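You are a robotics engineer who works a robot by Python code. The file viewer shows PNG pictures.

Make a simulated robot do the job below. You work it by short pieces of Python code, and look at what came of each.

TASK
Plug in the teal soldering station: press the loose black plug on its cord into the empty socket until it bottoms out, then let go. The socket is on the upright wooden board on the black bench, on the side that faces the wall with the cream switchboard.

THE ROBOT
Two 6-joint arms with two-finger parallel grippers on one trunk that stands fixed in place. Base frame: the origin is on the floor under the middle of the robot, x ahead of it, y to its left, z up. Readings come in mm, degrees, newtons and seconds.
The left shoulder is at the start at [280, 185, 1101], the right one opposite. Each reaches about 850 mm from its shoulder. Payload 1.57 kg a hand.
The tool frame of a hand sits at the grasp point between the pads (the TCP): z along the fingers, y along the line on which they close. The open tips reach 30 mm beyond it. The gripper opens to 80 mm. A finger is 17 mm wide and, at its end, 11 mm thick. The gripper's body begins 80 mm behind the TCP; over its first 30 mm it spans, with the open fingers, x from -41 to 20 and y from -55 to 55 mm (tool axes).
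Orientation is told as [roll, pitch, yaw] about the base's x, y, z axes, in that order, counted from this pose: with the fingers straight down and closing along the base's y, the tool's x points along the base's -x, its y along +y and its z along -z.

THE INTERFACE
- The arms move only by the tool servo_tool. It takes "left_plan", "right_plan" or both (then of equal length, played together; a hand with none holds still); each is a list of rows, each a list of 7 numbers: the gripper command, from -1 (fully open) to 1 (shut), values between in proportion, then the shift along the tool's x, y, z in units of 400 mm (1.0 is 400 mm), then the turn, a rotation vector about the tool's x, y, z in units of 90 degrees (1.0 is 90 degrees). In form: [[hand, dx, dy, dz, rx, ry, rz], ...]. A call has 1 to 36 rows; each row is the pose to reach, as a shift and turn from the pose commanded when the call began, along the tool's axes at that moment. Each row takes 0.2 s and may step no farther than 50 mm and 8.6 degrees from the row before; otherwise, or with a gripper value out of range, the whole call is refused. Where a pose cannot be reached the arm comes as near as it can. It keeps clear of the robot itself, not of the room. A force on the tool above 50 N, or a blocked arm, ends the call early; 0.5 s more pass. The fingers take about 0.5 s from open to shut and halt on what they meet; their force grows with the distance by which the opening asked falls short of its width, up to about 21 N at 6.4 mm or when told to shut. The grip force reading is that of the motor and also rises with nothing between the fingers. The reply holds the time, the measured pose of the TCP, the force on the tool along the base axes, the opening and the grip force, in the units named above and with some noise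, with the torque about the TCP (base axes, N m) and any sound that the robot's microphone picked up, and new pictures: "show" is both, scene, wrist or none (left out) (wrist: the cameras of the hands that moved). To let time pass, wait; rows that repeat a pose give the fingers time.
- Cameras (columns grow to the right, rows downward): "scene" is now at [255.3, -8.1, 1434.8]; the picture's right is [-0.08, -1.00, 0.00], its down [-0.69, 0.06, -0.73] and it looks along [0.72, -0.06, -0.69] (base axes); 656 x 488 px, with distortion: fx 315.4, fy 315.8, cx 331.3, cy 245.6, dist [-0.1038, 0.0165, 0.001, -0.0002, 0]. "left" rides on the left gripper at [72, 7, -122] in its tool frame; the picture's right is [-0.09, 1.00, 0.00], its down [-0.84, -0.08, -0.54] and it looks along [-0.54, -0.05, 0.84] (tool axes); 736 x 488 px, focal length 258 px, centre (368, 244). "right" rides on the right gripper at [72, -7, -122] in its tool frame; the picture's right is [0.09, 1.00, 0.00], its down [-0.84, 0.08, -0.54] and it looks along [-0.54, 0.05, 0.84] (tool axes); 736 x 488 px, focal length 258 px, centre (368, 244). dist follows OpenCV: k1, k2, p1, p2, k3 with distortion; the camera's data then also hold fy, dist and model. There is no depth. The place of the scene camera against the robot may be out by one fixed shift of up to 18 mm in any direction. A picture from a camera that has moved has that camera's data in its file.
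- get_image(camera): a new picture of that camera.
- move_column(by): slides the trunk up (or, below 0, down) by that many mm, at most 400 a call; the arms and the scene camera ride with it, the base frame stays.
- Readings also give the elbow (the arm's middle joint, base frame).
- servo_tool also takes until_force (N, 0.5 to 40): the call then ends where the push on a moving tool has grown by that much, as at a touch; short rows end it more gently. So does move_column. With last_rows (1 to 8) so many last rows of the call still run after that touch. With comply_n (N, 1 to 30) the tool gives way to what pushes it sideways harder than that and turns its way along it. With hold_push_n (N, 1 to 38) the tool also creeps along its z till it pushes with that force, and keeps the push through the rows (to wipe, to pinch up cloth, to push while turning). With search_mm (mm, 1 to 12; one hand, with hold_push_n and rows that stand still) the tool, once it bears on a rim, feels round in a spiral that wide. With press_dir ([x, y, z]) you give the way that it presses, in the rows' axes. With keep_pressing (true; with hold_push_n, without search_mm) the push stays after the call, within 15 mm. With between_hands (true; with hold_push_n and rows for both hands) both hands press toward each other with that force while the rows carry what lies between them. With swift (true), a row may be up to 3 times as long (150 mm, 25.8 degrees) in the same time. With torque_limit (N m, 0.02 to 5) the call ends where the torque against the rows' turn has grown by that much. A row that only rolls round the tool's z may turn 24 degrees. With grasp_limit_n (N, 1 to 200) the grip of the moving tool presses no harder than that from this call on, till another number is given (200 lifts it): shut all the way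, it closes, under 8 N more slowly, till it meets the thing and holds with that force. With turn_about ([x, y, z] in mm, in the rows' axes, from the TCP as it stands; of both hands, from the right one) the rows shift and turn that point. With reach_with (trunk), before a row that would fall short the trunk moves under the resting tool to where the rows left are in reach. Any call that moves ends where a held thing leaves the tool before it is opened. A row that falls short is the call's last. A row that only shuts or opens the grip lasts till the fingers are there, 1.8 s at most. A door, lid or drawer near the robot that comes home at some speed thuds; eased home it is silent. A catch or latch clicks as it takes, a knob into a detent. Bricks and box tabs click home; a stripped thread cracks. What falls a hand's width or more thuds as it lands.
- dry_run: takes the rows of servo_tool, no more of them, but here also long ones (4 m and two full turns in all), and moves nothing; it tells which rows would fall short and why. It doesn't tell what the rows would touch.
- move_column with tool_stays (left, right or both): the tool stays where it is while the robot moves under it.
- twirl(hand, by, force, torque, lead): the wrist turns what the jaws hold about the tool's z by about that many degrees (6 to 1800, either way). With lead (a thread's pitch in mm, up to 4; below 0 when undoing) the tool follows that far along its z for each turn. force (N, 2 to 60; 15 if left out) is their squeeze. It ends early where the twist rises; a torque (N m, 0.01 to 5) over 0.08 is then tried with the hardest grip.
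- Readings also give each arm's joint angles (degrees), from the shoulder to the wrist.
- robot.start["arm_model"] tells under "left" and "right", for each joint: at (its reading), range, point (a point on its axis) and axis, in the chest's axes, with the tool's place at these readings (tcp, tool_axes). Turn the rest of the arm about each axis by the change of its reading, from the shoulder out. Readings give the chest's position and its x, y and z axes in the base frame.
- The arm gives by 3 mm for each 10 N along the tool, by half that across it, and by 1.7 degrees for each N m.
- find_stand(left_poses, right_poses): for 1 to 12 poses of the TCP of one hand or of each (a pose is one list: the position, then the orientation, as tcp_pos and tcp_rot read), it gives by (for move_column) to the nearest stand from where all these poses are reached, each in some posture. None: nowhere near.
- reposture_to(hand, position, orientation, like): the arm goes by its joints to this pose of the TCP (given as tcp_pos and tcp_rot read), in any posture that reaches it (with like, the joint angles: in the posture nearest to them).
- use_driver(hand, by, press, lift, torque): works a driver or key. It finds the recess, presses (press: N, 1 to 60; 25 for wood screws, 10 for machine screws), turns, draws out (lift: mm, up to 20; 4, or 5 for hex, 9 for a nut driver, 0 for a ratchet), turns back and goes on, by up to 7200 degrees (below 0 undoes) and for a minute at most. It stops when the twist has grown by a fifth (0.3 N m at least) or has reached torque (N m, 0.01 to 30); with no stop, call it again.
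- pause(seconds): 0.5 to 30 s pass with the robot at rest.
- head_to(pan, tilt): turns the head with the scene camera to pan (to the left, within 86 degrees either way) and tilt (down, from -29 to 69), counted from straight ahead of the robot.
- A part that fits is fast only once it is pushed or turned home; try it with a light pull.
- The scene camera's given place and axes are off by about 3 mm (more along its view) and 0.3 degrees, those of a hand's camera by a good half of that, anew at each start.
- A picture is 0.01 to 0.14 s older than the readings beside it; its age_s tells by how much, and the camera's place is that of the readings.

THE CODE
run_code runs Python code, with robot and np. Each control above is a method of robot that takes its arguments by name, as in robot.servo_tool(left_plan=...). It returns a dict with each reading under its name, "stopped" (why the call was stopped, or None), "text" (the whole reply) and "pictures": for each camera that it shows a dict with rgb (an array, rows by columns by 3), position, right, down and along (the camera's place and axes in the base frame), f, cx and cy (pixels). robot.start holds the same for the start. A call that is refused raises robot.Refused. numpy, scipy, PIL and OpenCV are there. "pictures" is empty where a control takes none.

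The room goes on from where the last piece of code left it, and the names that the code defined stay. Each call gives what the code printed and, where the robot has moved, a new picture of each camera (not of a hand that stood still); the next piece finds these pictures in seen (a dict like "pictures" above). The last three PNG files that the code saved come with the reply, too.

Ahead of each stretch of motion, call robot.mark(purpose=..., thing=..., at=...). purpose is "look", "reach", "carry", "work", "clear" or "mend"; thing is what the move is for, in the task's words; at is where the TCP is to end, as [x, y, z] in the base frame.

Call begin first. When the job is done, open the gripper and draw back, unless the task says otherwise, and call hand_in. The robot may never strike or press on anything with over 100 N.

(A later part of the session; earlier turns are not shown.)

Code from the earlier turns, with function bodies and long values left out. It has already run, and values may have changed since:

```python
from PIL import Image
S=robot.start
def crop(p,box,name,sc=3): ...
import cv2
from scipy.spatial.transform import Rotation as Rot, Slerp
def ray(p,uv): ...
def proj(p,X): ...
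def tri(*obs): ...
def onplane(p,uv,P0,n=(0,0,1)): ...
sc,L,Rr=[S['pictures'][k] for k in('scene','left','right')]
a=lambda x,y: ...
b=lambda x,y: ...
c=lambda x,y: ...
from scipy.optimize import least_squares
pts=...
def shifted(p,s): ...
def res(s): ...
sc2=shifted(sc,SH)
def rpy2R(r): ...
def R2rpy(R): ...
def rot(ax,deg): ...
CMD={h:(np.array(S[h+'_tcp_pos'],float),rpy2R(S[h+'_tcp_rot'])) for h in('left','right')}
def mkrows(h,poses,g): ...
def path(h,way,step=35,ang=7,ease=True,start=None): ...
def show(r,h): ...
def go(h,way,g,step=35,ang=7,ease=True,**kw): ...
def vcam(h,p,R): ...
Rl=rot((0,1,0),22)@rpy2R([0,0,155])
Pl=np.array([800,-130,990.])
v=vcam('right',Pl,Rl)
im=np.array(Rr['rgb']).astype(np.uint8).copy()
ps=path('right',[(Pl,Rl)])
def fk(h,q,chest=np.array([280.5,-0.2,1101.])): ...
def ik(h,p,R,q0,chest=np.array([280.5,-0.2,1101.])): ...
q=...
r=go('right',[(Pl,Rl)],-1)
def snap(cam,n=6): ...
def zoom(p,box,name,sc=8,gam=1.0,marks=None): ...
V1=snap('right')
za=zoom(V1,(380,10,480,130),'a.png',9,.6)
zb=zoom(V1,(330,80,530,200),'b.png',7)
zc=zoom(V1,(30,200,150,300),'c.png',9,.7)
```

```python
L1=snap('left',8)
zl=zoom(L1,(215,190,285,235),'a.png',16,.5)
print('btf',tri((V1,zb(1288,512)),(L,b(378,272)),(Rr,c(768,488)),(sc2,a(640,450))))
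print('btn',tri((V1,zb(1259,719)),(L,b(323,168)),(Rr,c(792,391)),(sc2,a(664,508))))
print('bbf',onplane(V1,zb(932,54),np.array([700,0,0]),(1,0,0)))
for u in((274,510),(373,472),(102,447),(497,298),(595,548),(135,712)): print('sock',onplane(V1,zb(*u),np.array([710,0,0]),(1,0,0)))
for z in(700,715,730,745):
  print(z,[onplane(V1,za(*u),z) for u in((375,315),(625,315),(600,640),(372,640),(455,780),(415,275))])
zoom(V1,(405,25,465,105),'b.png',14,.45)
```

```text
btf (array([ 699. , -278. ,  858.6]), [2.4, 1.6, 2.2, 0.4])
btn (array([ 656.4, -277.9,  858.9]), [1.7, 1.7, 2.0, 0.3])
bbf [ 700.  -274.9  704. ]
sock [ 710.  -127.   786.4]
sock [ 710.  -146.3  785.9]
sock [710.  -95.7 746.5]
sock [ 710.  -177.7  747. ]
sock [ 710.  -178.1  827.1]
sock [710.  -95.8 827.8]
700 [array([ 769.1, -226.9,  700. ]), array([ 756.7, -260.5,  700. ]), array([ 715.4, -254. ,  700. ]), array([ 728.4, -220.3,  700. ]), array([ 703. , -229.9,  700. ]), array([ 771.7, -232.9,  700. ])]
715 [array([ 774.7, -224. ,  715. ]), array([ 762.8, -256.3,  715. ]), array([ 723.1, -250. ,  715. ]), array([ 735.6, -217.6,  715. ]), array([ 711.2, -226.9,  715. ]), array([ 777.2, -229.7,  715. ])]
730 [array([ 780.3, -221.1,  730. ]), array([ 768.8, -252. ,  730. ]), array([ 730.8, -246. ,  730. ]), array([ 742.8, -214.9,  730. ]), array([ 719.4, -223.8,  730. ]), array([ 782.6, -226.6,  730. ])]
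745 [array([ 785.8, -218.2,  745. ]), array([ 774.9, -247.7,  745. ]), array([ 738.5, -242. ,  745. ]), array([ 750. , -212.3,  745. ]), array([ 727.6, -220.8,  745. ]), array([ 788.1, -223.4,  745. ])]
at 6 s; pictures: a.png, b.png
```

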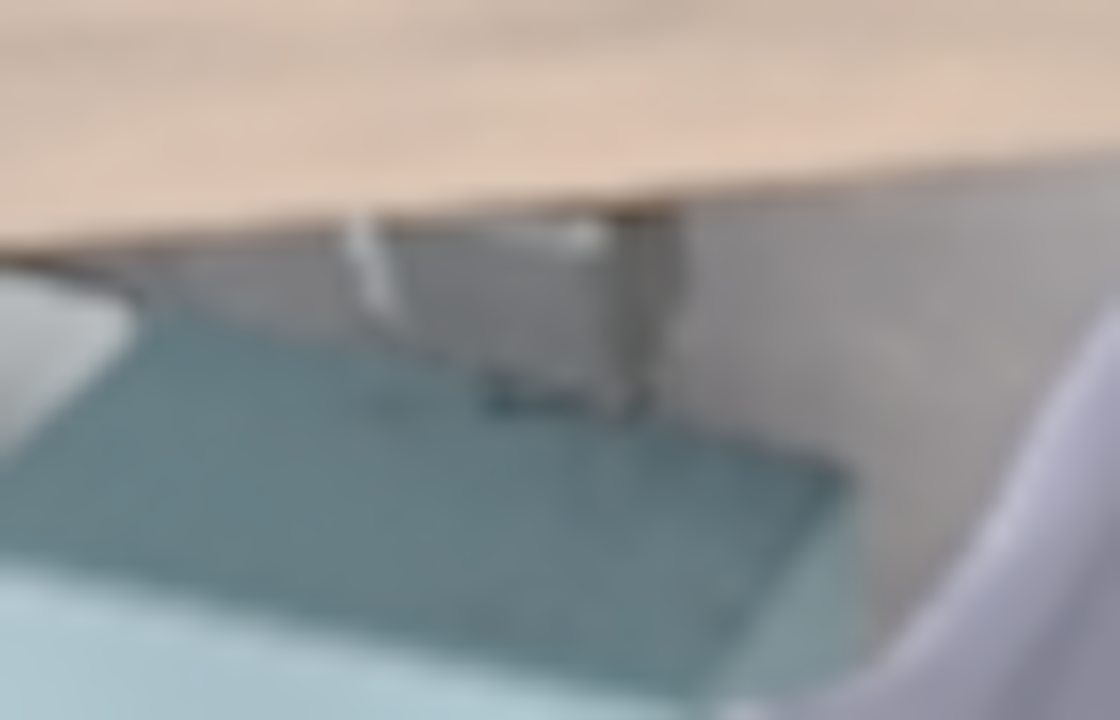

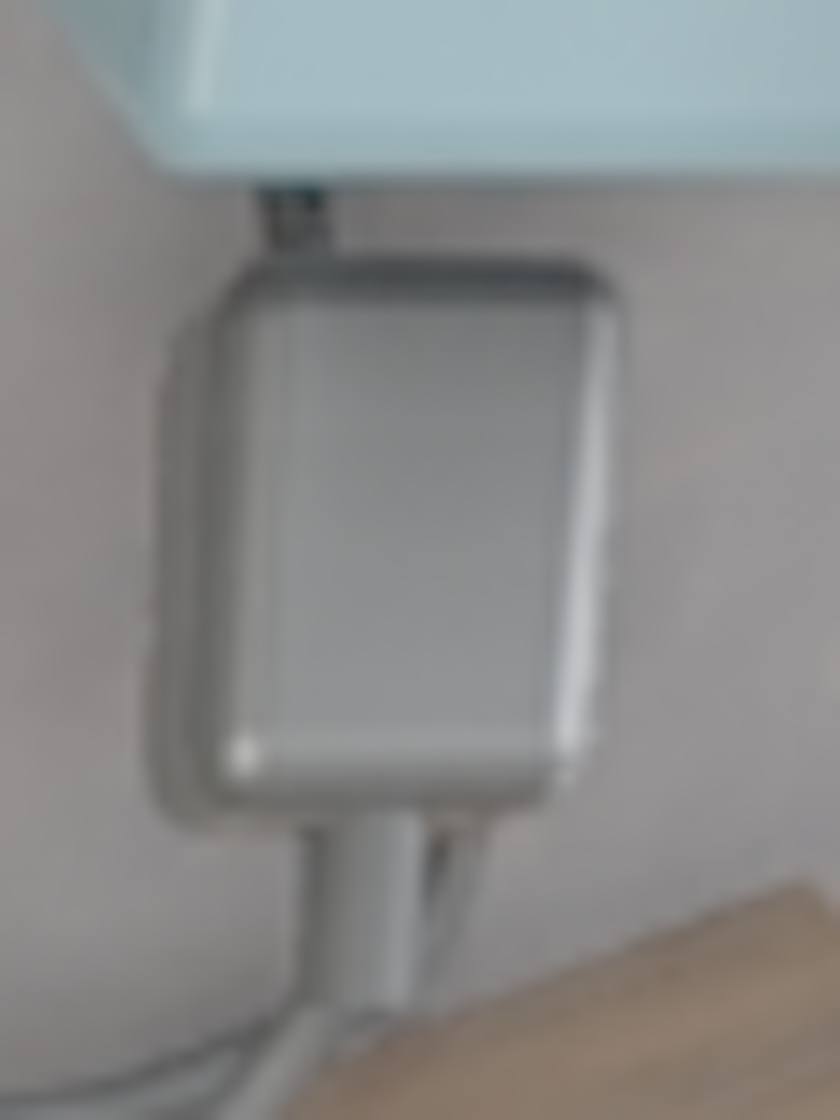

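```python
print('near left top',tri((V1,za(382,620)),(L1,zl(590,235))))
print('far left top',tri((V1,za(390,330)),(L1,zl(615,400))))
print('far right top',tri((V1,za(605,330)),(L1,zl(390,325))))
print('near right top',tri((V1,za(592,610)),(L1,zl(345,180))))
print('station near left top',tri((V1,za(345,215)),(L,b(716,379)),(Rr,c(853,537)),(sc2,a(468,422))))
print('station bottom', onplane(L1,zl(855,470),702), onplane(L1,zl(150,295),702))
# fan plug
for x in (710,736):
  print(x,[onplane(V1,zc(*u),np.array([x,0,0]),(1,0,0)) for u in((590,410),(500,560),(370,610),(235,560),(365,520),(445,355),(335,400))])
print([onplane(V1,zc(*u),np.array([710,0,0]),(1,0,0)) for u in((208,770),(565,650),(780,277))])
zoom(L1,(225,195,270,225),'a.png',24,.6)
im=np.asarray(L1['rgb'])[195:225,225:270].mean(2)
im=np.clip((im-20)/(100-20),0,1)
Image.fromarray((cv2.resize(im,None,fx=24,fy=24,interpolation=cv2.INTER_CUBIC).clip(0,1)*255).astype(np.uint8)).save('b.png')
```

```text
near left top (array([ 749.6, -215.4,  741. ]), [0.6, 0.4])
far left top (array([ 777.4, -224.3,  730.8]), [1.7, 1.0])
far right top (array([ 765.7, -252.4,  726.6]), [1.8, 1.1])
near right top (array([ 739.7, -243.6,  740.3]), [1.0, 0.6])
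station near left top (array([ 807. , -210.9,  770.5]), [1.7, 1.5, 2.5, 1.0])
station bottom [ 803.8 -211.3  702. ] [ 768.1 -300.6  702. ]
710 [array([710. , 358.2, 765.7]), array([710. , 357.1, 799.4]), array([710. , 388.1, 800.2]), array([710. , 445.8, 771. ]), array([710. , 409.6, 773.6]), array([710. , 420.9, 729.9]), array([710. , 450.5, 730.8])]
736 [array([736. , 291.4, 806.3]), array([736. , 290.4, 835.7]), array([736. , 317.4, 836.4]), array([736. , 367.6, 810.9]), array([736. , 336.1, 813.2]), array([736. , 345.9, 775.2]), array([736. , 371.7, 775.9])]
[array([710. , 406.1, 827.5]), array([710. , 321.7, 828.8]), array([710. , 323. , 746.7])]
at 6 s; pictures: a.png, b.png
```

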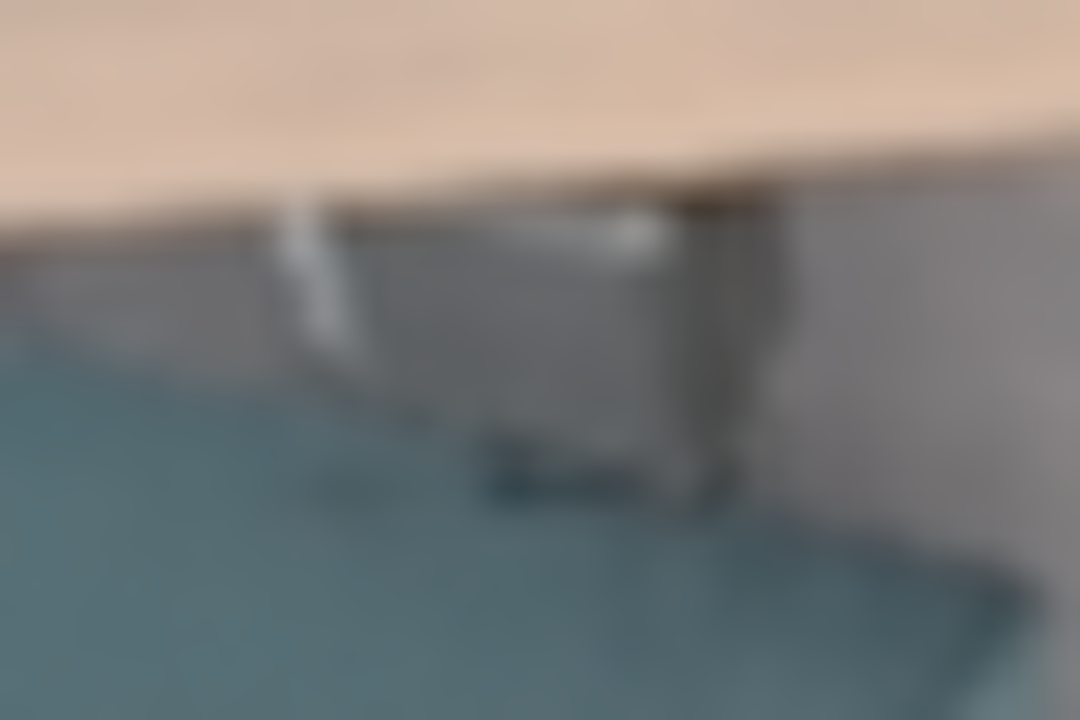

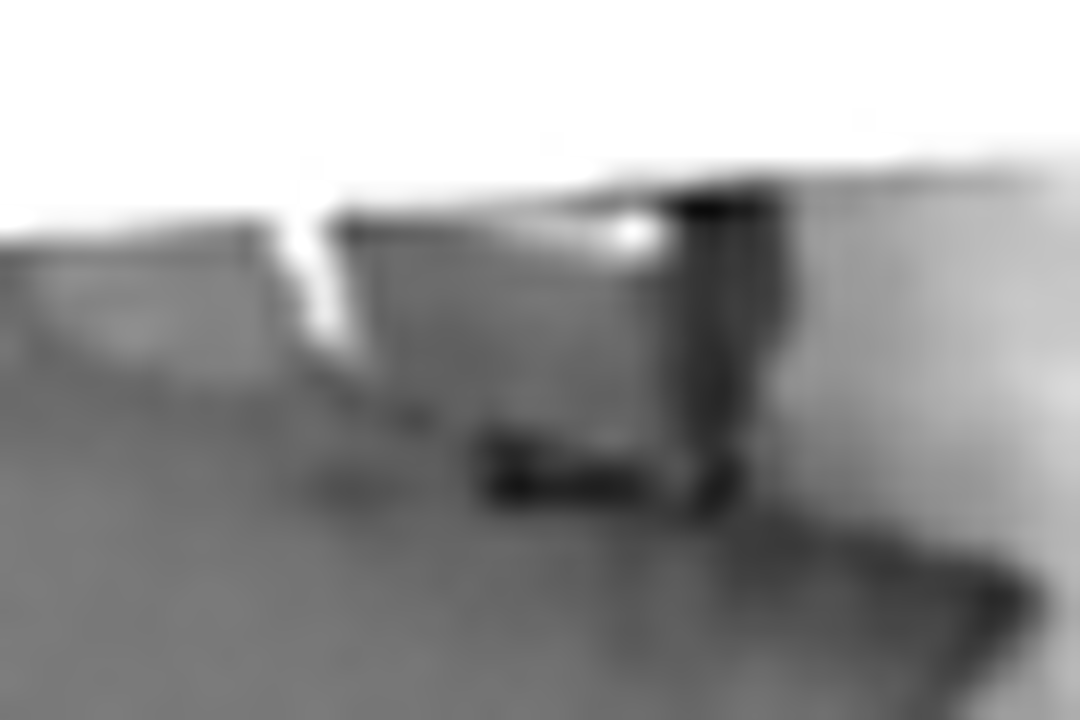

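```python
from scipy.spatial import ConvexHull
def sph(n=120):
    i=np.arange(n)+.5;z=1-2*i/n;t=np.pi*(1+5**.5)*i;r=np.sqrt(1-z*z);return np.stack([r*np.cos(t),r*np.sin(t),z],1)
SP=sph(200);CR=np.array([[i,j,k] for i in(-1,1) for j in(-1,1) for k in(-1,1)],float)
# plug frame: x=pin dir p, y=width w, z=cord dir c
def boxpts(C,R,dim,rad): return C+((CR*(np.array(dim)/2-rad))[:,None]+SP[None]*rad).reshape(-1,3)@R.T
def hull(p,X):
    u=proj(p,X);h=ConvexHull(u);return u[np.r_[h.vertices,h.vertices[0]]],h.equations
def sd(p,X,uv):
    _,e=hull(p,X);return (np.array(uv)@e[:,:2].T+e[:,2]).max(1)
fanpts=[zc(*u) for u in((232,555),(280,470),(332,402),(380,375),(420,362),(560,385),(592,412),(550,490),(500,562),(440,590),(368,610),(300,592),(245,575))]
Rf=np.array([[-1,0,0],[0,1,0],[0,0,-1.]]).T
def f(x): return sd(V1,boxpts(np.array([710+x[0]/2,364.3+x[4],787.3+x[5]]),Rf,x[:3],x[3]),fanpts).tolist()+[x[4]*.2,x[5]*.1]
o=least_squares(f,[22,34,40,3,0,0],diff_step=1e-3);print(o.x,np.abs(o.fun).max());DF=o.x
sil=[za(*u) for u in((330,360),(325,480),(320,600),(328,650),(360,668),(400,665),(560,657),(598,642),(610,560),(620,420),(627,330),(605,302),(520,299),(460,299),(385,305),(350,330))]
def plugR(yaw,th,roll=0):
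    # th=0: pins down, cord toward -x ; th=90: pins -x, cord up
    B=np.array([[0,0,-1],[0,-1,0],[-1,0,0.]]).T
    return rot((0,0,1),yaw)@rot((1,0,0),roll)@rot((0,1,0),th)@B
print(np.linalg.det(plugR(0,0)),plugR(0,90))
silL=[zl(*u) for u in((688,230),(690,275),(665,330),(655,400),(625,420),(430,360),(370,335),(340,260))]
for th in(0,10,20,30,40,45,50):
    def f(x):
        X=boxpts(x[:3],plugR(x[3],th),x[4:7],3.5)
        return np.r_[sd(V1,X,sil),sd(L1,X,silL)*.5,(x[4:7]-DF[:3])*.1]
    o=least_squares(f,[755,-235,722,-20,*DF[:3]],diff_step=1e-4);print(th,o.x,round(o.cost,2))
```

```text
[24.1 35.5 40.2  6.5  2.7 -1.2] 0.5339774952300144
1.0 [[-1.  0. -0.]
 [ 0. -1.  0.]
 [-0.  0.  1.]]
0 [ 755.1 -231.2  726.7  -16.1   21.1   35.9   37.3] 4.53
10 [ 754.6 -231.3  725.3  -16.3   23.    34.8   38.4] 3.64
20 [ 754.7 -231.   726.2  -18.4   25.3   33.8   39.1] 2.57
30 [ 756.2 -230.2  730.2  -20.6   21.4   34.8   38. ] 1.93
40 [ 757.5 -229.7  733.   -21.4   19.5   35.5   37.5] 2.99
45 [ 758.  -229.4  733.8  -21.7   19.8   35.6   37.3] 4.12
50 [ 757.8 -229.7  732.8  -19.2   23.6   35.4   35. ] 6.83
at 6 s; pictures: none, as the robot has not moved
```

```python
def simview(h,P,R,name,extra=()):
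    v=vcam(h,P,R);im=np.array(V1['rgb']).astype(np.uint8).copy()
    u,_=hull(v,boxpts(np.array([755.5,-230.5,728]),plugR(-20,27),[22,35,39],3.5));cv2.polylines(im,[u.astype(np.int32)],True,(255,0,0),1)
    u=proj(v,[[710,-96,746],[710,-178,746],[710,-178,828],[710,-96,828]]);cv2.polylines(im,[u.astype(np.int32)],True,(0,255,0),1)
    for X in [[710,-127,786],[710,-146,786]]+list(extra):
        cv2.circle(im,tuple(map(int,proj(v,X)[0])),2,(0,255,0),-1)
    Image.fromarray(im).save(name);print('cam',v['position'])
def handR(yaw,phi,flip=True): return rot((0,0,1),yaw)@rot((0,1,0),phi)@rpy2R([0,0,180 if flip else 0])
P2=np.array([770,-125,835.]);R2=handR(-20,12)
simview('right',P2,R2,'a.png')
print(ik('right',P2,R2,r['right_joint angles']))
```

```text
cam [ 862.  -150.6  939.8]
(array([  -4.7,   60.1,    0. ,   74.3,    6. ,   56.6, -159. ]), np.float64(2.4158453015843406e-13))
at 6 s; pictures: a.png
```

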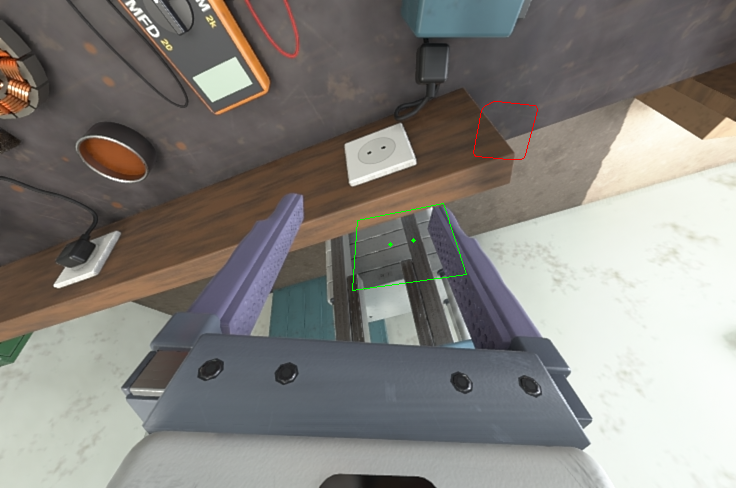

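```python
P2=np.array([772,-116,820.]);R2=handR(-20,12)
robot.mark(purpose='reach',thing='loose black plug',at=P2.tolist())
r=go('right',[(P2,R2)],-1,step=30)
V2=snap('right',8)
za=zoom(V2,(430,50,620,250),'a.png',6,.55)
zb=zoom(V2,(340,200,500,320),'b.png',8)
```

```text
stopped None t 7.7
  tcp_pos [773.8, -116.3, 817.6]
  tcp_rot [-0.2, -12.0, 160.1]
  contact_force [-0.6, 0.3, -0.8]
  wrist_torque [0.01, 0.02, 0.03]
  width 80.3
  grasp_force 0.1
  joint angles [-5.4, 62.7, 0.0, 72.5, 6.3, 55.8, -158.7]
  chest [280.5, -0.2, 1101.0]
at 8 s; pictures: scene, right, a.png, b.png
```

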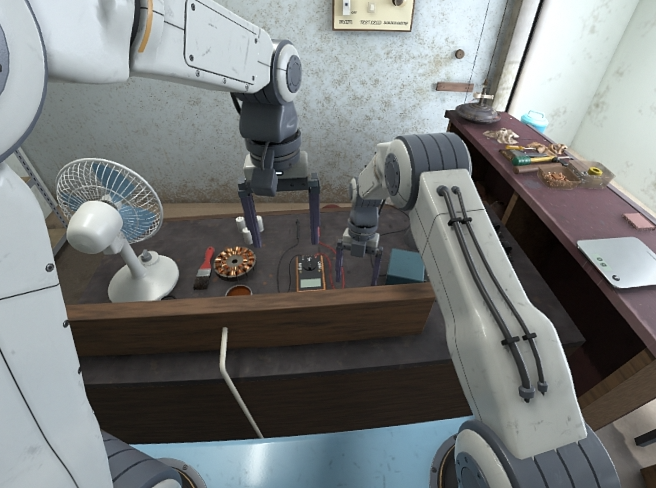

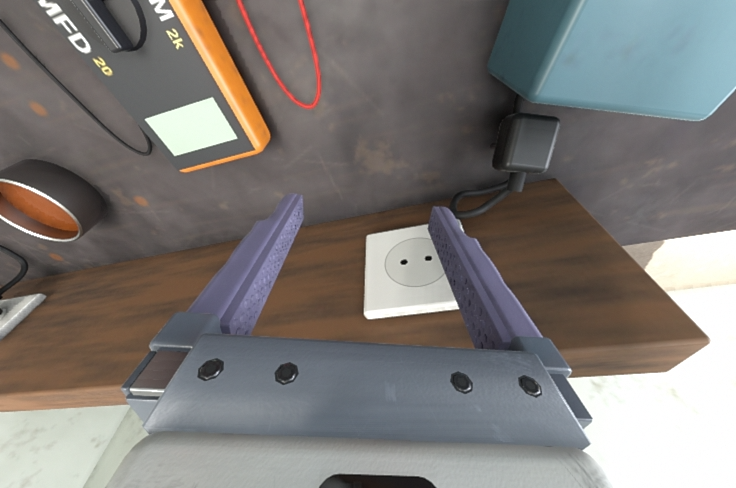

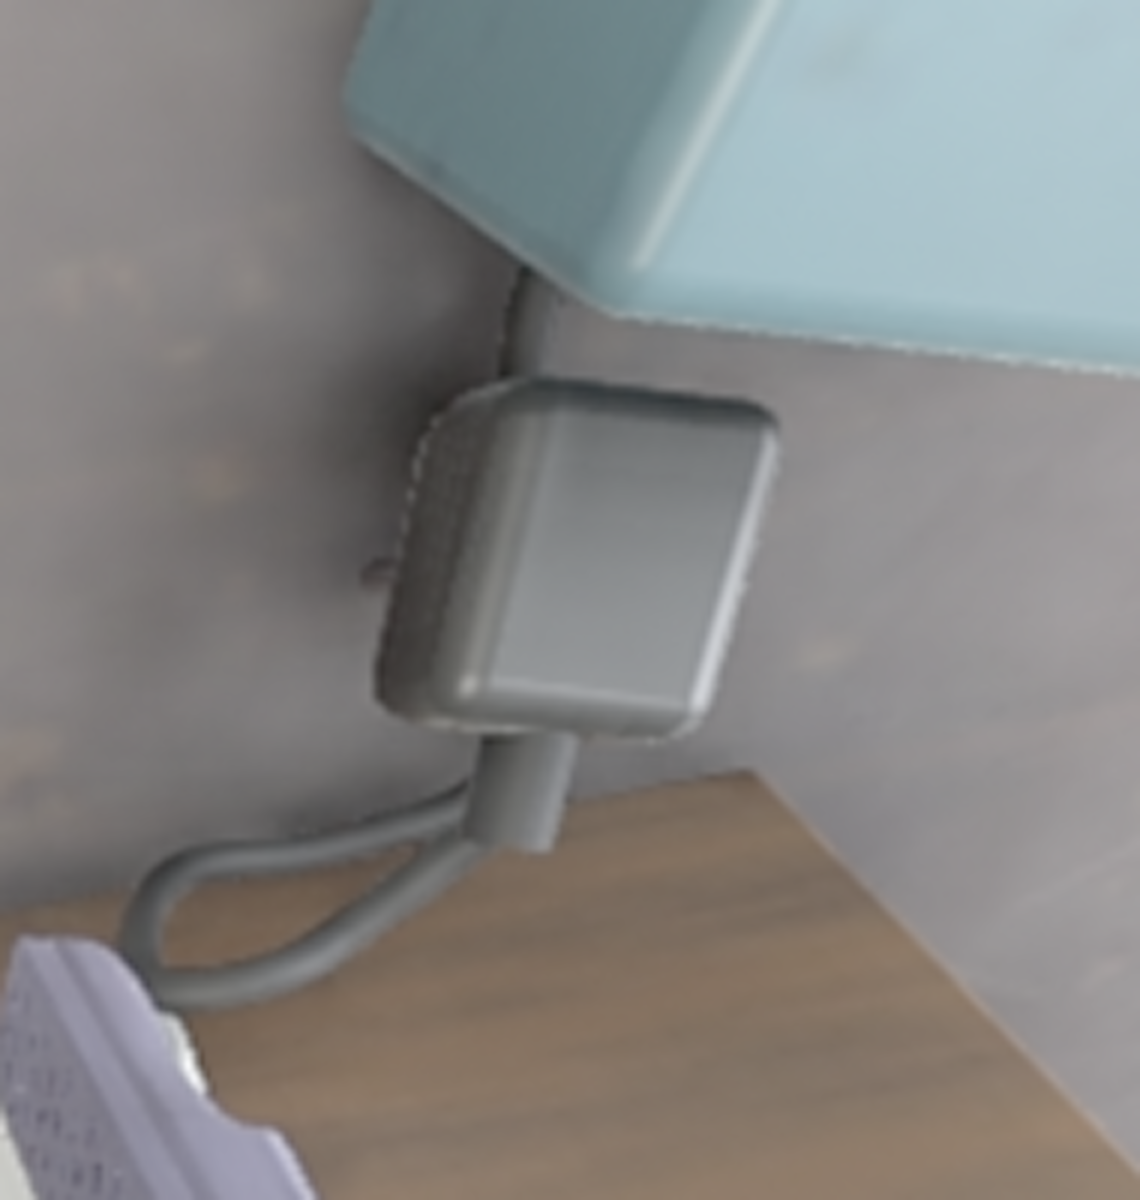

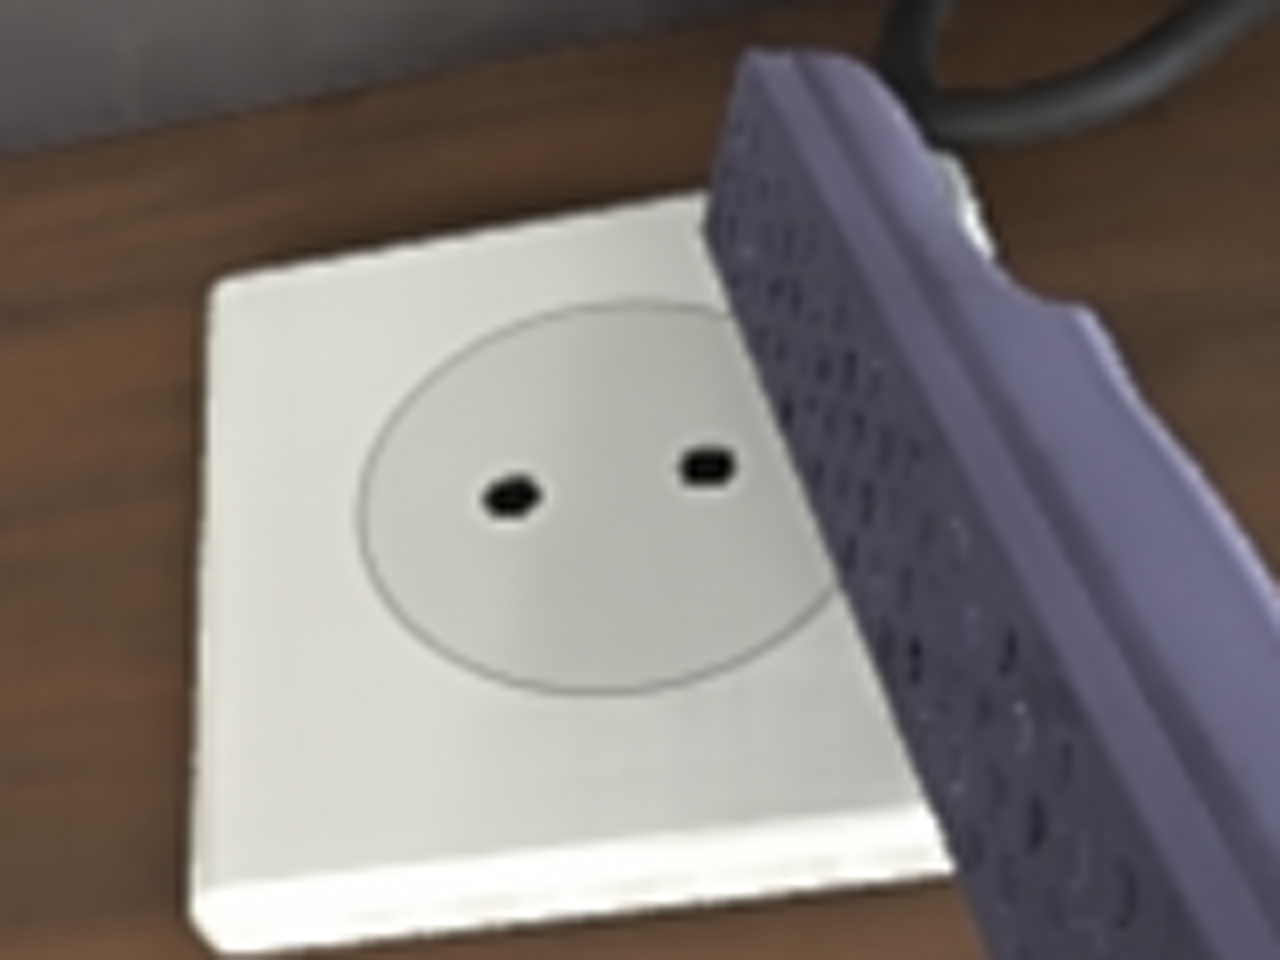

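```python
za1=lambda x,y:(380+x/9-.5,10+y/9-.5); zb1=lambda x,y:(330+x/7-.5,80+y/7-.5)
za2,zb2=za,zb
def dark(p,uv,rad=5):
    g=np.asarray(p['rgb'],float).mean(2);u,v=int(round(uv[0])),int(round(uv[1]))
    w=g[v-rad:v+rad+1,u-rad:u+rad+1];w=np.clip(np.median(w)*.85-w,0,None)
    yy,xx=np.mgrid[v-rad:v+rad+1,u-rad:u+rad+1];return ((w*xx).sum()/w.sum(),(w*yy).sum()/w.sum())
hA=[dark(V1,zb1(274,510)),dark(V2,zb2(512,497),6)];hB=[dark(V1,zb1(373,472)),dark(V2,zb2(707,466),6)]
HA=tri((V1,hA[0]),(V2,hA[1]));HB=tri((V1,hB[0]),(V2,hB[1]));print(HA,HB,np.linalg.norm(HA[0]-HB[0]))
print('plate',tri((V1,zb1(102,447)),(V2,zb2(212,282))),'board bot',tri((V1,zb1(932,54)),(V2,za2(750,768))),'top',tri((V1,zb1(1288,512)),(V2,(709,340.5))))
sil2=[za2(*u) for u in((372,680),(390,580),(405,500),(420,440),(460,397),(520,377),(650,386),(750,398),(778,420),(762,510),(735,620),(708,715),(670,740),(600,737),(450,728),(395,714))]
for rad in(3,4,5,6):
  def f(x):
    Rp=plugR(x[3],x[7],x[8]);X=boxpts(x[:3],Rp,x[4:7],rad)
    tip=x[:3]+Rp@[x[9],0,x[10]]
    return np.r_[sd(V1,X,sil),sd(V2,X,sil2),sd(L1,X,silL)*.2,proj(V1,tip)[0]-za1(455,782),proj(V2,tip)[0]-za2(507,848)]
  o=least_squares(f,[755,-235,722,-20,*DF[:3],27,0.1,-1,35],diff_step=1e-4,x_scale=1.);print(rad,o.x,round(o.cost,2))
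  if rad==5: XP=o.x
Rp=plugR(XP[3],XP[7],XP[8]);Cp=XP[:3]
print('relief tip',tri((V1,za1(455,782)),(V2,za2(507,848))))
pt=onplane(V2,za2(378,575),Cp+Rp@[0,-9.5,0],Rp[:,1]);print('pin tip',pt,Rp.T@(pt-Cp))
X=boxpts(Cp,Rp,XP[4:7],5);print('lowest',X[:,2].min())
zoom(V2,(430,50,620,250),'a.png',6,.55,[hull(V2,X)[0]])
zoom(V1,(380,10,480,130),'b.png',9,.6,[hull(V1,X)[0]])
for u,v in(((145,940),(140,930)),((215,865),(205,857)),((185,980),(195,990)),((310,930),(320,955)),((330,830),(350,835)),((415,275),(525,330))):print('cord',tri((V1,za1(*u)),(V2,za2(*v))))
```

```text
(array([ 712. , -128.6,  789.5]), [0.8, 1.3]) (array([ 712.8, -147.4,  790.3]), [0.8, 1.2]) 18.872189756854045
plate (array([711.8, -97.2, 749.9]), [0.7, 1.0]) board bot (array([ 702.9, -273.4,  708.8]), [0.2, 0.3]) top (array([ 702.5, -273.7,  862.6]), [0.2, 0.6])
3 [ 759.2 -228.6  737.1  -23.7   21.2   33.4   37.1   30.7    6.3   -0.9
   33.2] 1.9
4 [ 759.4 -228.6  737.3  -23.    21.3   34.3   37.4   30.2    5.4   -0.9
   33.2] 1.66
5 [ 759.5 -228.6  737.5  -22.3   21.4   35.2   37.8   29.7    4.9   -0.8
   33.2] 1.59
6 [ 759.6 -228.6  737.7  -21.2   21.5   36.1   38.2   28.8    3.4   -1.
   33.2] 1.8
relief tip (array([ 733.3, -218.7,  755.6]), [0.2, 0.3])
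pin tip [ 753.2 -213.9  717.5] [23.8 -9.5 -0.4]
lowest 719.7028430338748
cord (array([ 723.6, -175.1,  746.5]), [1.0, 1.5])
cord (array([ 720. , -188.5,  727.8]), [0.7, 1.0])
cord (array([ 726. , -178.2,  764. ]), [1.2, 2.0])
cord (array([ 720.8, -196.8,  755.2]), [0.7, 1.1])
cord (array([ 724.2, -205.2,  736.4]), [1.6, 2.5])
cord (array([ 777.9, -230.1,  714. ]), [1.1, 1.7])
at 8 s; pictures: a.png, b.png
```

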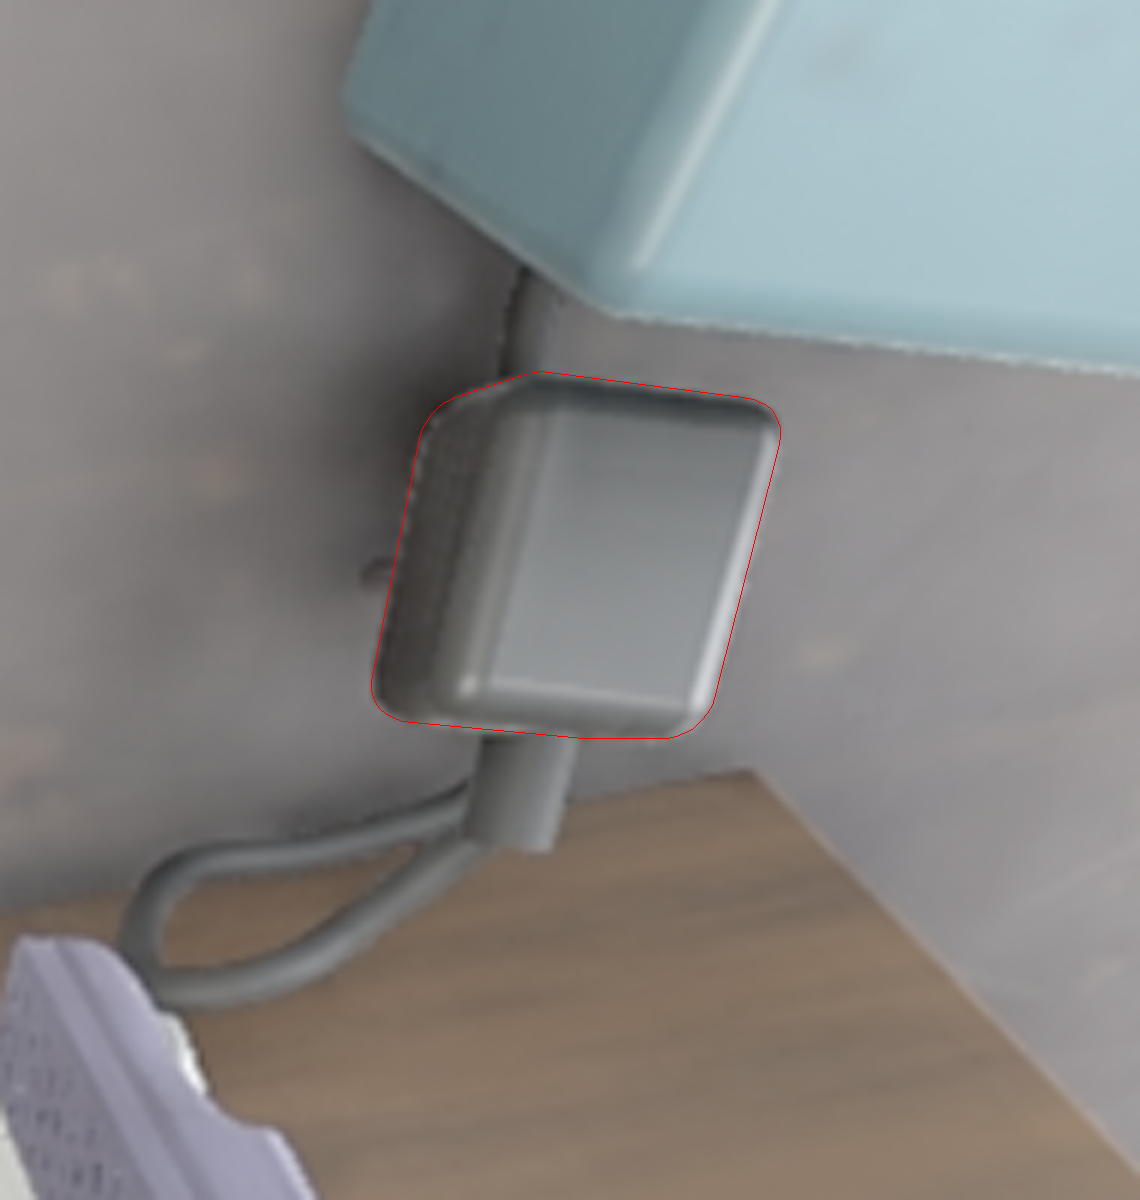

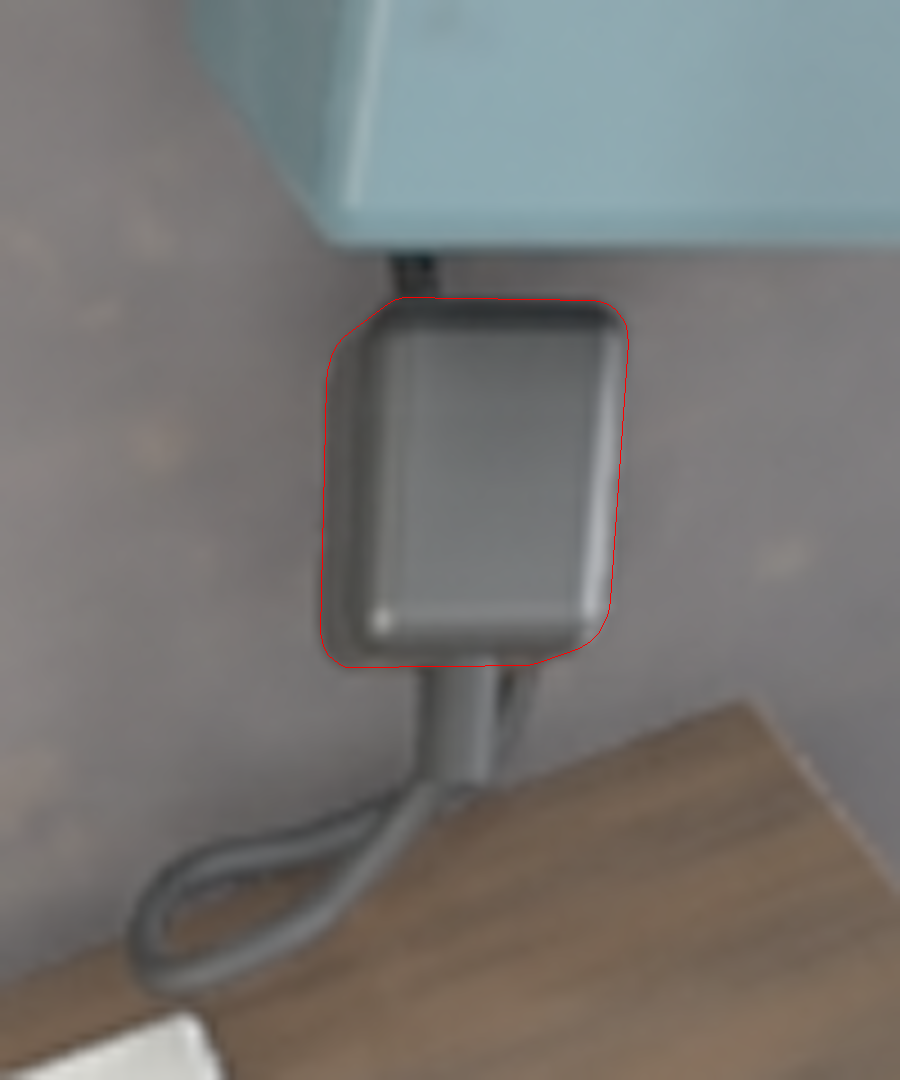

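```python
Pm,Rm=np.array(r['right_tcp_pos']),rpy2R(r['right_tcp_rot'])
for t in([8.5,-40,30],[-8.5,-40,30],[8.5,40,30],[-8.5,40,30]): print(t,proj(V2,Pm+Rm@t))
zf=zoom(V2,(260,180,480,260),'a.png',6,1,[proj(V2,Pm+Rm@t) for t in([8.5,-40,30],[-8.5,-40,30],[8.5,40,30],[-8.5,40,30])])
im1=cv2.resize(V1['rgb'][40:130,180:280],None,fx=7,fy=7,interpolation=cv2.INTER_CUBIC)
im2=cv2.resize(V2['rgb'][85:175,140:240],None,fx=7,fy=7,interpolation=cv2.INTER_CUBIC)
Image.fromarray(np.hstack([im1,im2]).clip(0,255).astype(np.uint8)).save('b.png')
zlm=zoom(L1,(330,200,400,280),'c.png',10)
```

```text
[8.5, -40, 30] [[302.5 190.4]]
[-8.5, -40, 30] [[303.7 215. ]]
[8.5, 40, 30] [[429.5 201.3]]
[-8.5, 40, 30] [[423.9 224.7]]
at 8 s; pictures: a.png, b.png, c.png
```

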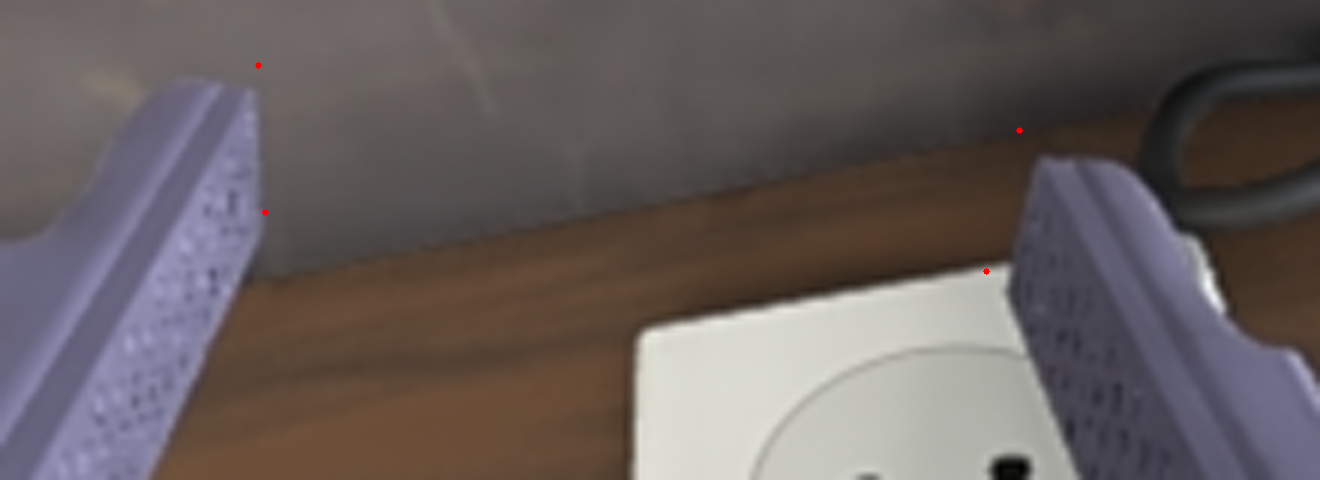

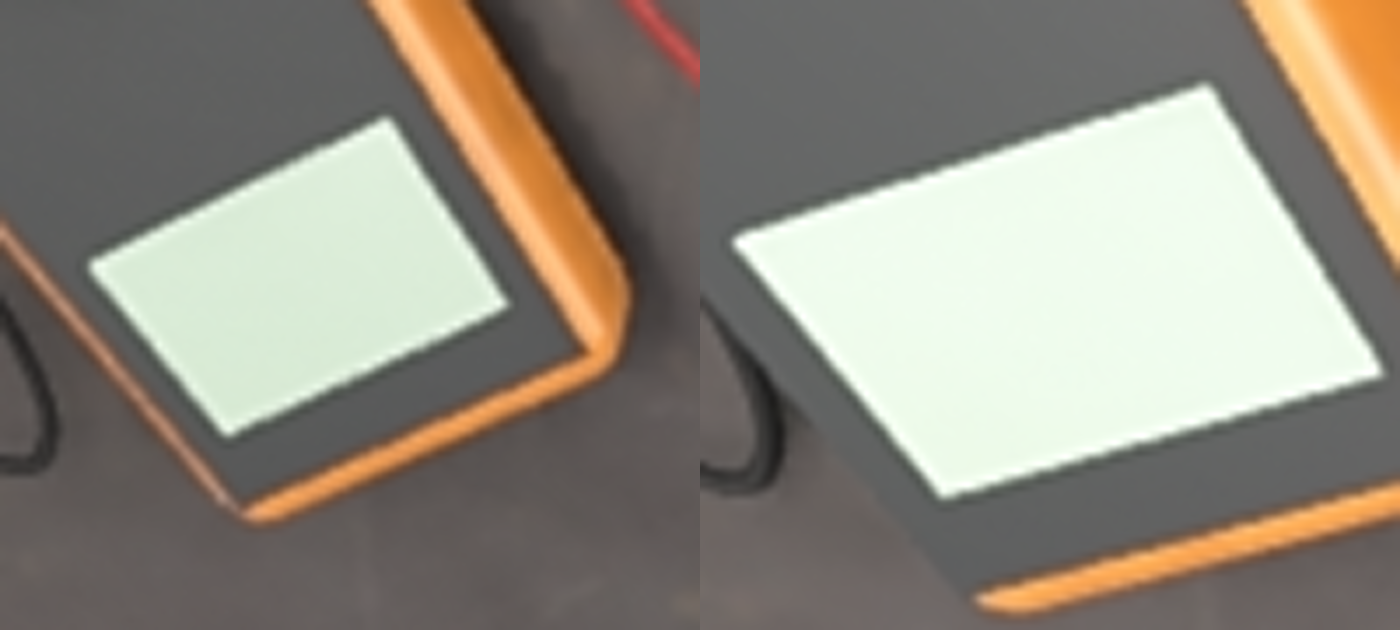

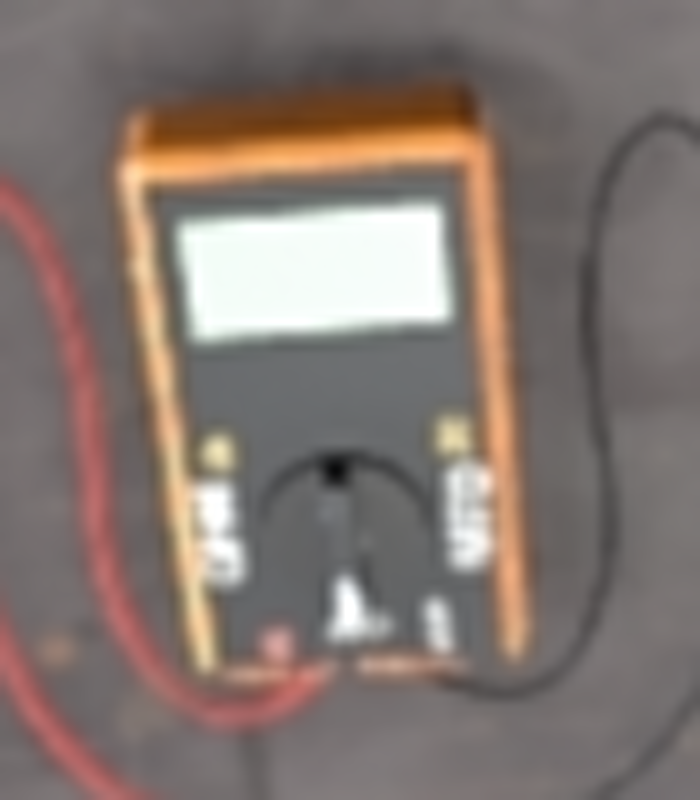

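```python
m1=lambda x,y:(180+x/7-.5,40+y/7-.5);m2=lambda x,y:(140+(x-700)/7-.5,85+y/7-.5)
VW={'sc':('scene',sc2),'L':('left',L1),'R':('right',Rr),'V1':('right',V1),'V2':('right',V2)}
OB={k:dict(zip(('sc','L','R'),v)) for k,v in pts.items() if k not in('snl',)}
OB['btf'].update(V1=zb1(1288,512),V2=(709,340.5));OB['btn'].update(V1=zb1(1259,719),V2=(667.5,370.5))
OB['bbf']=dict(V1=zb1(932,54),V2=za2(750,768))
OB['hA']=dict(V1=hA[0],V2=hA[1]);OB['hB']=dict(V1=hB[0],V2=hB[1]);OB['pl']=dict(V1=zb1(102,447),V2=zb2(212,282))
OB['d1']=dict(V1=m1(87,265),V2=m2(729,240),L=zlm(451,320),sc=a(123,435))
OB['d2']=dict(V1=m1(388,116),V2=m2(1209,82),L=zlm(194,339),sc=a(202,432))
OB['d3']=dict(V1=m1(511,305),V2=m2(1386,374),L=zlm(177,221),sc=a(205,467))
OB['d4']=dict(V1=m1(227,438),V2=m2(943,500),L=zlm(443,204),sc=a(121,472))
OB['spot']=dict(V1=(109.5,81),V2=(38,108.5))
FING={'right':[([8.5,-1],zf(256,89)),([-8.5,-1],zf(263,240)),([8.5,1],zf(1041,158)),([-8.5,1],zf(1006,295))]}
def cor(p,e):
    q=dict(p);M=np.array([p['right'],p['down'],p['along']]).T
    U,_,Vt=np.linalg.svd(M);M=U@Vt
    q['position']=p['position']+M@e[:3];M=M@Rot.from_rotvec(np.radians(e[3:])).as_matrix()
    q['right'],q['down'],q['along']=M.T;return q
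def bundle():
    global CE,PT,VC
    ks=list(OB);vs=list(VW);cs=['scene','left','right']
    X0=np.array([tri(*[(VW[v][1],u) for v,u in OB[k].items()])[0] for k in ks])
    def un(x):
        ce=dict(zip(cs,x[:18].reshape(3,6)));ve=dict(zip(vs,x[18:18+6*len(vs)].reshape(-1,6)))
        return ce,ve,x[18+6*len(vs):20+6*len(vs)],dict(zip(ks,X0+x[20+6*len(vs):].reshape(-1,3)))
    def f(x):
        ce,ve,fg,X=un(x);rr=[]
        vc={v:cor(VW[v][1],ce[VW[v][0]]+ve[v]) for v in vs}
        for k in ks:
            for v,u in OB[k].items(): rr+=list((proj(vc[v],X[k])[0]-u)/(.15 if k in('hA','hB') else .4))
        for h in FING:
            t=cor(vcam(h,np.zeros(3),np.eye(3)),ce[h])
            for (xx,s),u in FING[h]: rr+=list((proj(t,[xx,s*(40+fg[0]),30+fg[1]])[0]-u)/.7)
        rr+=list(fg/1.5)
        for cc in cs: rr+=list(ce[cc]/([8,8,8,.3,.3,.3] if cc=='scene' else [1.5,1.5,2.5,.2,.2,.2]))
        for v in vs: rr+=list(ve[v]/[.4,.4,.4,.08,.08,.08])
        rr+=list((X['hA']-X['hB']-[0,19,0])/.2)
        return np.array(rr)
    o=least_squares(f,np.zeros(20+6*len(vs)+3*len(ks)),loss='soft_l1',f_scale=2)
    CE,ve,fg,PT=un(o.x);VC={v:cor(VW[v][1],CE[VW[v][0]]+ve[v]) for v in vs}
    with np.printoptions(precision=2):
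        print('cost',o.cost,len(o.fun),fg);print(CE);print(ve)
    for k in ks: print(k,PT[k],[round(float(np.linalg.norm(proj(VC[v],PT[k])[0]-u)),1) for v,u in OB[k].items()])
bundle()
def f(x):
    Rp=plugR(x[3],x[7],x[8]);X=boxpts(x[:3],Rp,x[4:7],4.5)
    tip=x[:3]+Rp@[x[9],0,x[10]]
    return np.r_[sd(VC['V1'],X,sil),sd(VC['V2'],X,sil2),sd(VC['L'],X,silL)*.5,proj(VC['V1'],tip)[0]-za1(455,782),proj(VC['V2'],tip)[0]-za2(507,848)]
o=least_squares(f,XP,diff_step=1e-4);XP=o.x;print(XP,o.cost)
Rp=plugR(XP[3],XP[7],XP[8]);Cp=XP[:3]
pt=onplane(VC['V2'],za2(378,575),Cp+Rp@[0,-9.5,0],Rp[:,1]);print('pin tip',pt,Rp.T@(pt-Cp))
print('lowest',boxpts(Cp,Rp,XP[4:7],4.5)[:,2].min());print(np.round(Rp,3).tolist())
```

```text
cost 25.73805784630054 157 [ 0.72 -0.57]
{'scene': array([-0.49, -1.95,  3.25, -0.21,  0.13,  0.24]), 'left': array([-0.32, -0.05, -1.27, -0.  ,  0.03, -0.29]), 'right': array([ 1.35, -1.61,  1.94,  0.17,  0.04,  0.03])}
{'sc': array([-0.  , -0.  ,  0.01, -0.01,  0.01,  0.02]), 'L': array([-0.02, -0.  , -0.03, -0.  ,  0.  , -0.04]), 'R': array([ 0.16,  0.06, -0.01, -0.01,  0.02, -0.  ]), 'V1': array([ 0.47,  0.03, -0.18,  0.01,  0.07,  0.07]), 'V2': array([-0.26, -0.12,  0.24,  0.02, -0.05, -0.06])}
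btn [ 656.5 -278.9  857.9] [0.2, 0.3, 0.3, 0.4, 0.3]
btf [ 698.4 -278.2  857.7] [0.2, 0.4, 0.7, 0.5, 0.3]
bbn [ 657.  -279.   698.3] [0.7, 0.5, 0.1]
snr [ 774.3 -302.8  769.5] [0.4, 0.3, 0.3]
sfr [ 874.2 -339.6  770.8] [0.6, 0.7, 0.2]
cable [652.5 201.1 799.1] [0.6, 0.3, 0.1]
bbf [ 696.9 -279.8  696.9] [0.1, 0.1]
hA [ 709.6 -130.3  784.1] [0.0, 0.0]
hB [ 709.6 -149.4  784.1] [0.0, 0.0]
pl [710.8 -99.  745.9] [0.1, 0.1]
d1 [842.5  28.4 731.8] [0.0, 0.1, 0.2, 1.0]
d2 [842.6 -28.3 731.7] [0.2, 0.2, 0.2, 0.5]
d3 [813.8 -27.6 730.4] [0.2, 0.2, 0.7, 0.2]
d4 [813.8  29.6 730.5] [0.3, 0.1, 0.2, 0.6]
spot [866.7 132.4 702.2] [0.2, 0.2]
[ 755.1 -233.3  726.4  -23.    23.3   35.2   38.8   29.9    5.1   -1.2
   34.4] 3.69626664420397
pin tip [ 748.4 -218.   705.2] [25.2 -9.5 -0.5]
lowest 707.1881488527185
[[-0.428, -0.389, -0.816], [0.266, -0.917, 0.298], [-0.864, -0.09, 0.496]]
at 8 s; pictures: none, as the robot has not moved
```

```python
def gripT(psi,past,at=(0,0,0)):
    # tool pose in the plug frame; tips lie 'past' mm beyond point 'at'
    s,c_=np.sin(np.radians(psi)),np.cos(np.radians(psi))
    z=np.array([c_,0,s]);y=np.array([0,1.,0]);x=np.cross(y,z)
    return np.array(at,float)-(30-past)*z,np.stack([x,y,z],1)
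def toolfor(C,Rp,G): return np.array(C,float)+Rp@G[0],Rp@G[1]
G1=gripT(-8,8);G2=gripT(61,12,(-4.5,0,0))
Tg=toolfor(Cp,plugR(XP[3],XP[7],3),G1)
Cs=np.array([778,-160,725.]);Rs=plugR(-90,-36)
Ts=toolfor(Cs,Rs,G1);Tr=toolfor(Cs,Rs,G2)
SOCK=(PT['hA']+PT['hB'])/2;Rin=plugR(-180,-90);print(Rin)
Ti=toolfor(SOCK+[11.6+25,0,0],Rin,G2);Te=toolfor(SOCK+[11.6,0,0],Rin,G2)
q=r['right_joint angles'];cur=CMD['right'];allp=[]
for nm,T in(('pre',(Tg[0]+[8,-3,60],Tg[1])),('grasp',Tg),('set',Ts),('regrip',Tr),('preins',Ti),('in',Te)):
    ps=path('right',[T],start=cur,ease=False)
    for p,R in ps: q,e=ik('right',p,R,q)
    cur=T;allp.append(T);J=fk('right',q)[2]
    print(nm,T[0],R2rpy(T[1]),'q',q,round(e,1),'elbow',J[3],'wrist',J[5],'cam',vcam('right',*T)['position'])
print(robot.dry_run(right_plan=mkrows('right',allp,0))['text'])
```

```text
[[-1. -0.  0.]
 [-0.  1.  0.]
 [-0.  0. -1.]]
pre [ 770.2 -240.5  806.8] [ -3.2 -21.8 158.2] q [   9.9   71.5    0.    57.7    8.    71.8 -171.4] 0.0 elbow [ 598.5 -240.6 1171.8] wrist [ 843.2 -283.3 1015.3] cam [ 874.2 -281.5  894. ]
grasp [ 762.2 -237.5  746.8] [ -3.2 -21.8 158.2] q [   9.7   78.4    0.    55.8    8.3   66.9 -172. ] 0.0 elbow [ 604.6 -240.7 1132.7] wrist [ 835.2 -280.3  955.3] cam [ 866.2 -278.5  834. ]
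set [ 778.  -144.7  740.8] [ 0. 44. 90.] q [-21.6  81.8   0.   60.9 -45.3  65.3 -38.3] 0.0 elbow [ 587.5  -63.7 1112.9] wrist [778.1  11.6 902.7] cam [ 785.4 -111.   878.3]
regrip [ 778. -165.  745.] [  0. -25.  90.] q [   8.6   70.2    0.    78.4   38.5   42.2 -129.9] 0.0 elbow [ 598.  -232.9 1179.1] wrist [ 778.  -260.1  948.9] cam [ 785.4 -281.3  825.7]
preins [ 759.4 -139.9  799.8] [-0. 29.  0.] q [-4.4 78.6  0.  45.7  2.2 84.6  3.7] 0.0 elbow [ 608.5 -159.9 1131.5] wrist [ 868.5 -139.9  996.6] cam [ 756.3 -147.3  941.3]
in [ 734.4 -139.9  799.8] [-0. 29.  0.] q [-4.6 72.7  0.  59.2  2.3 77.   3.5] 0.0 elbow [ 603.6 -159.2 1164.8] wrist [ 843.5 -139.9  996.6] cam [ 731.3 -147.3  941.3]
right hand would fall short: row 3, 4 (row 3: the arm would meet the other arm; short by 13.0 mm and 12.0 degrees; another posture of the arm reaches the last pose; with reach_with the robot looks for a place from which the rows are in reach)
at 8 s; pictures: scene
```

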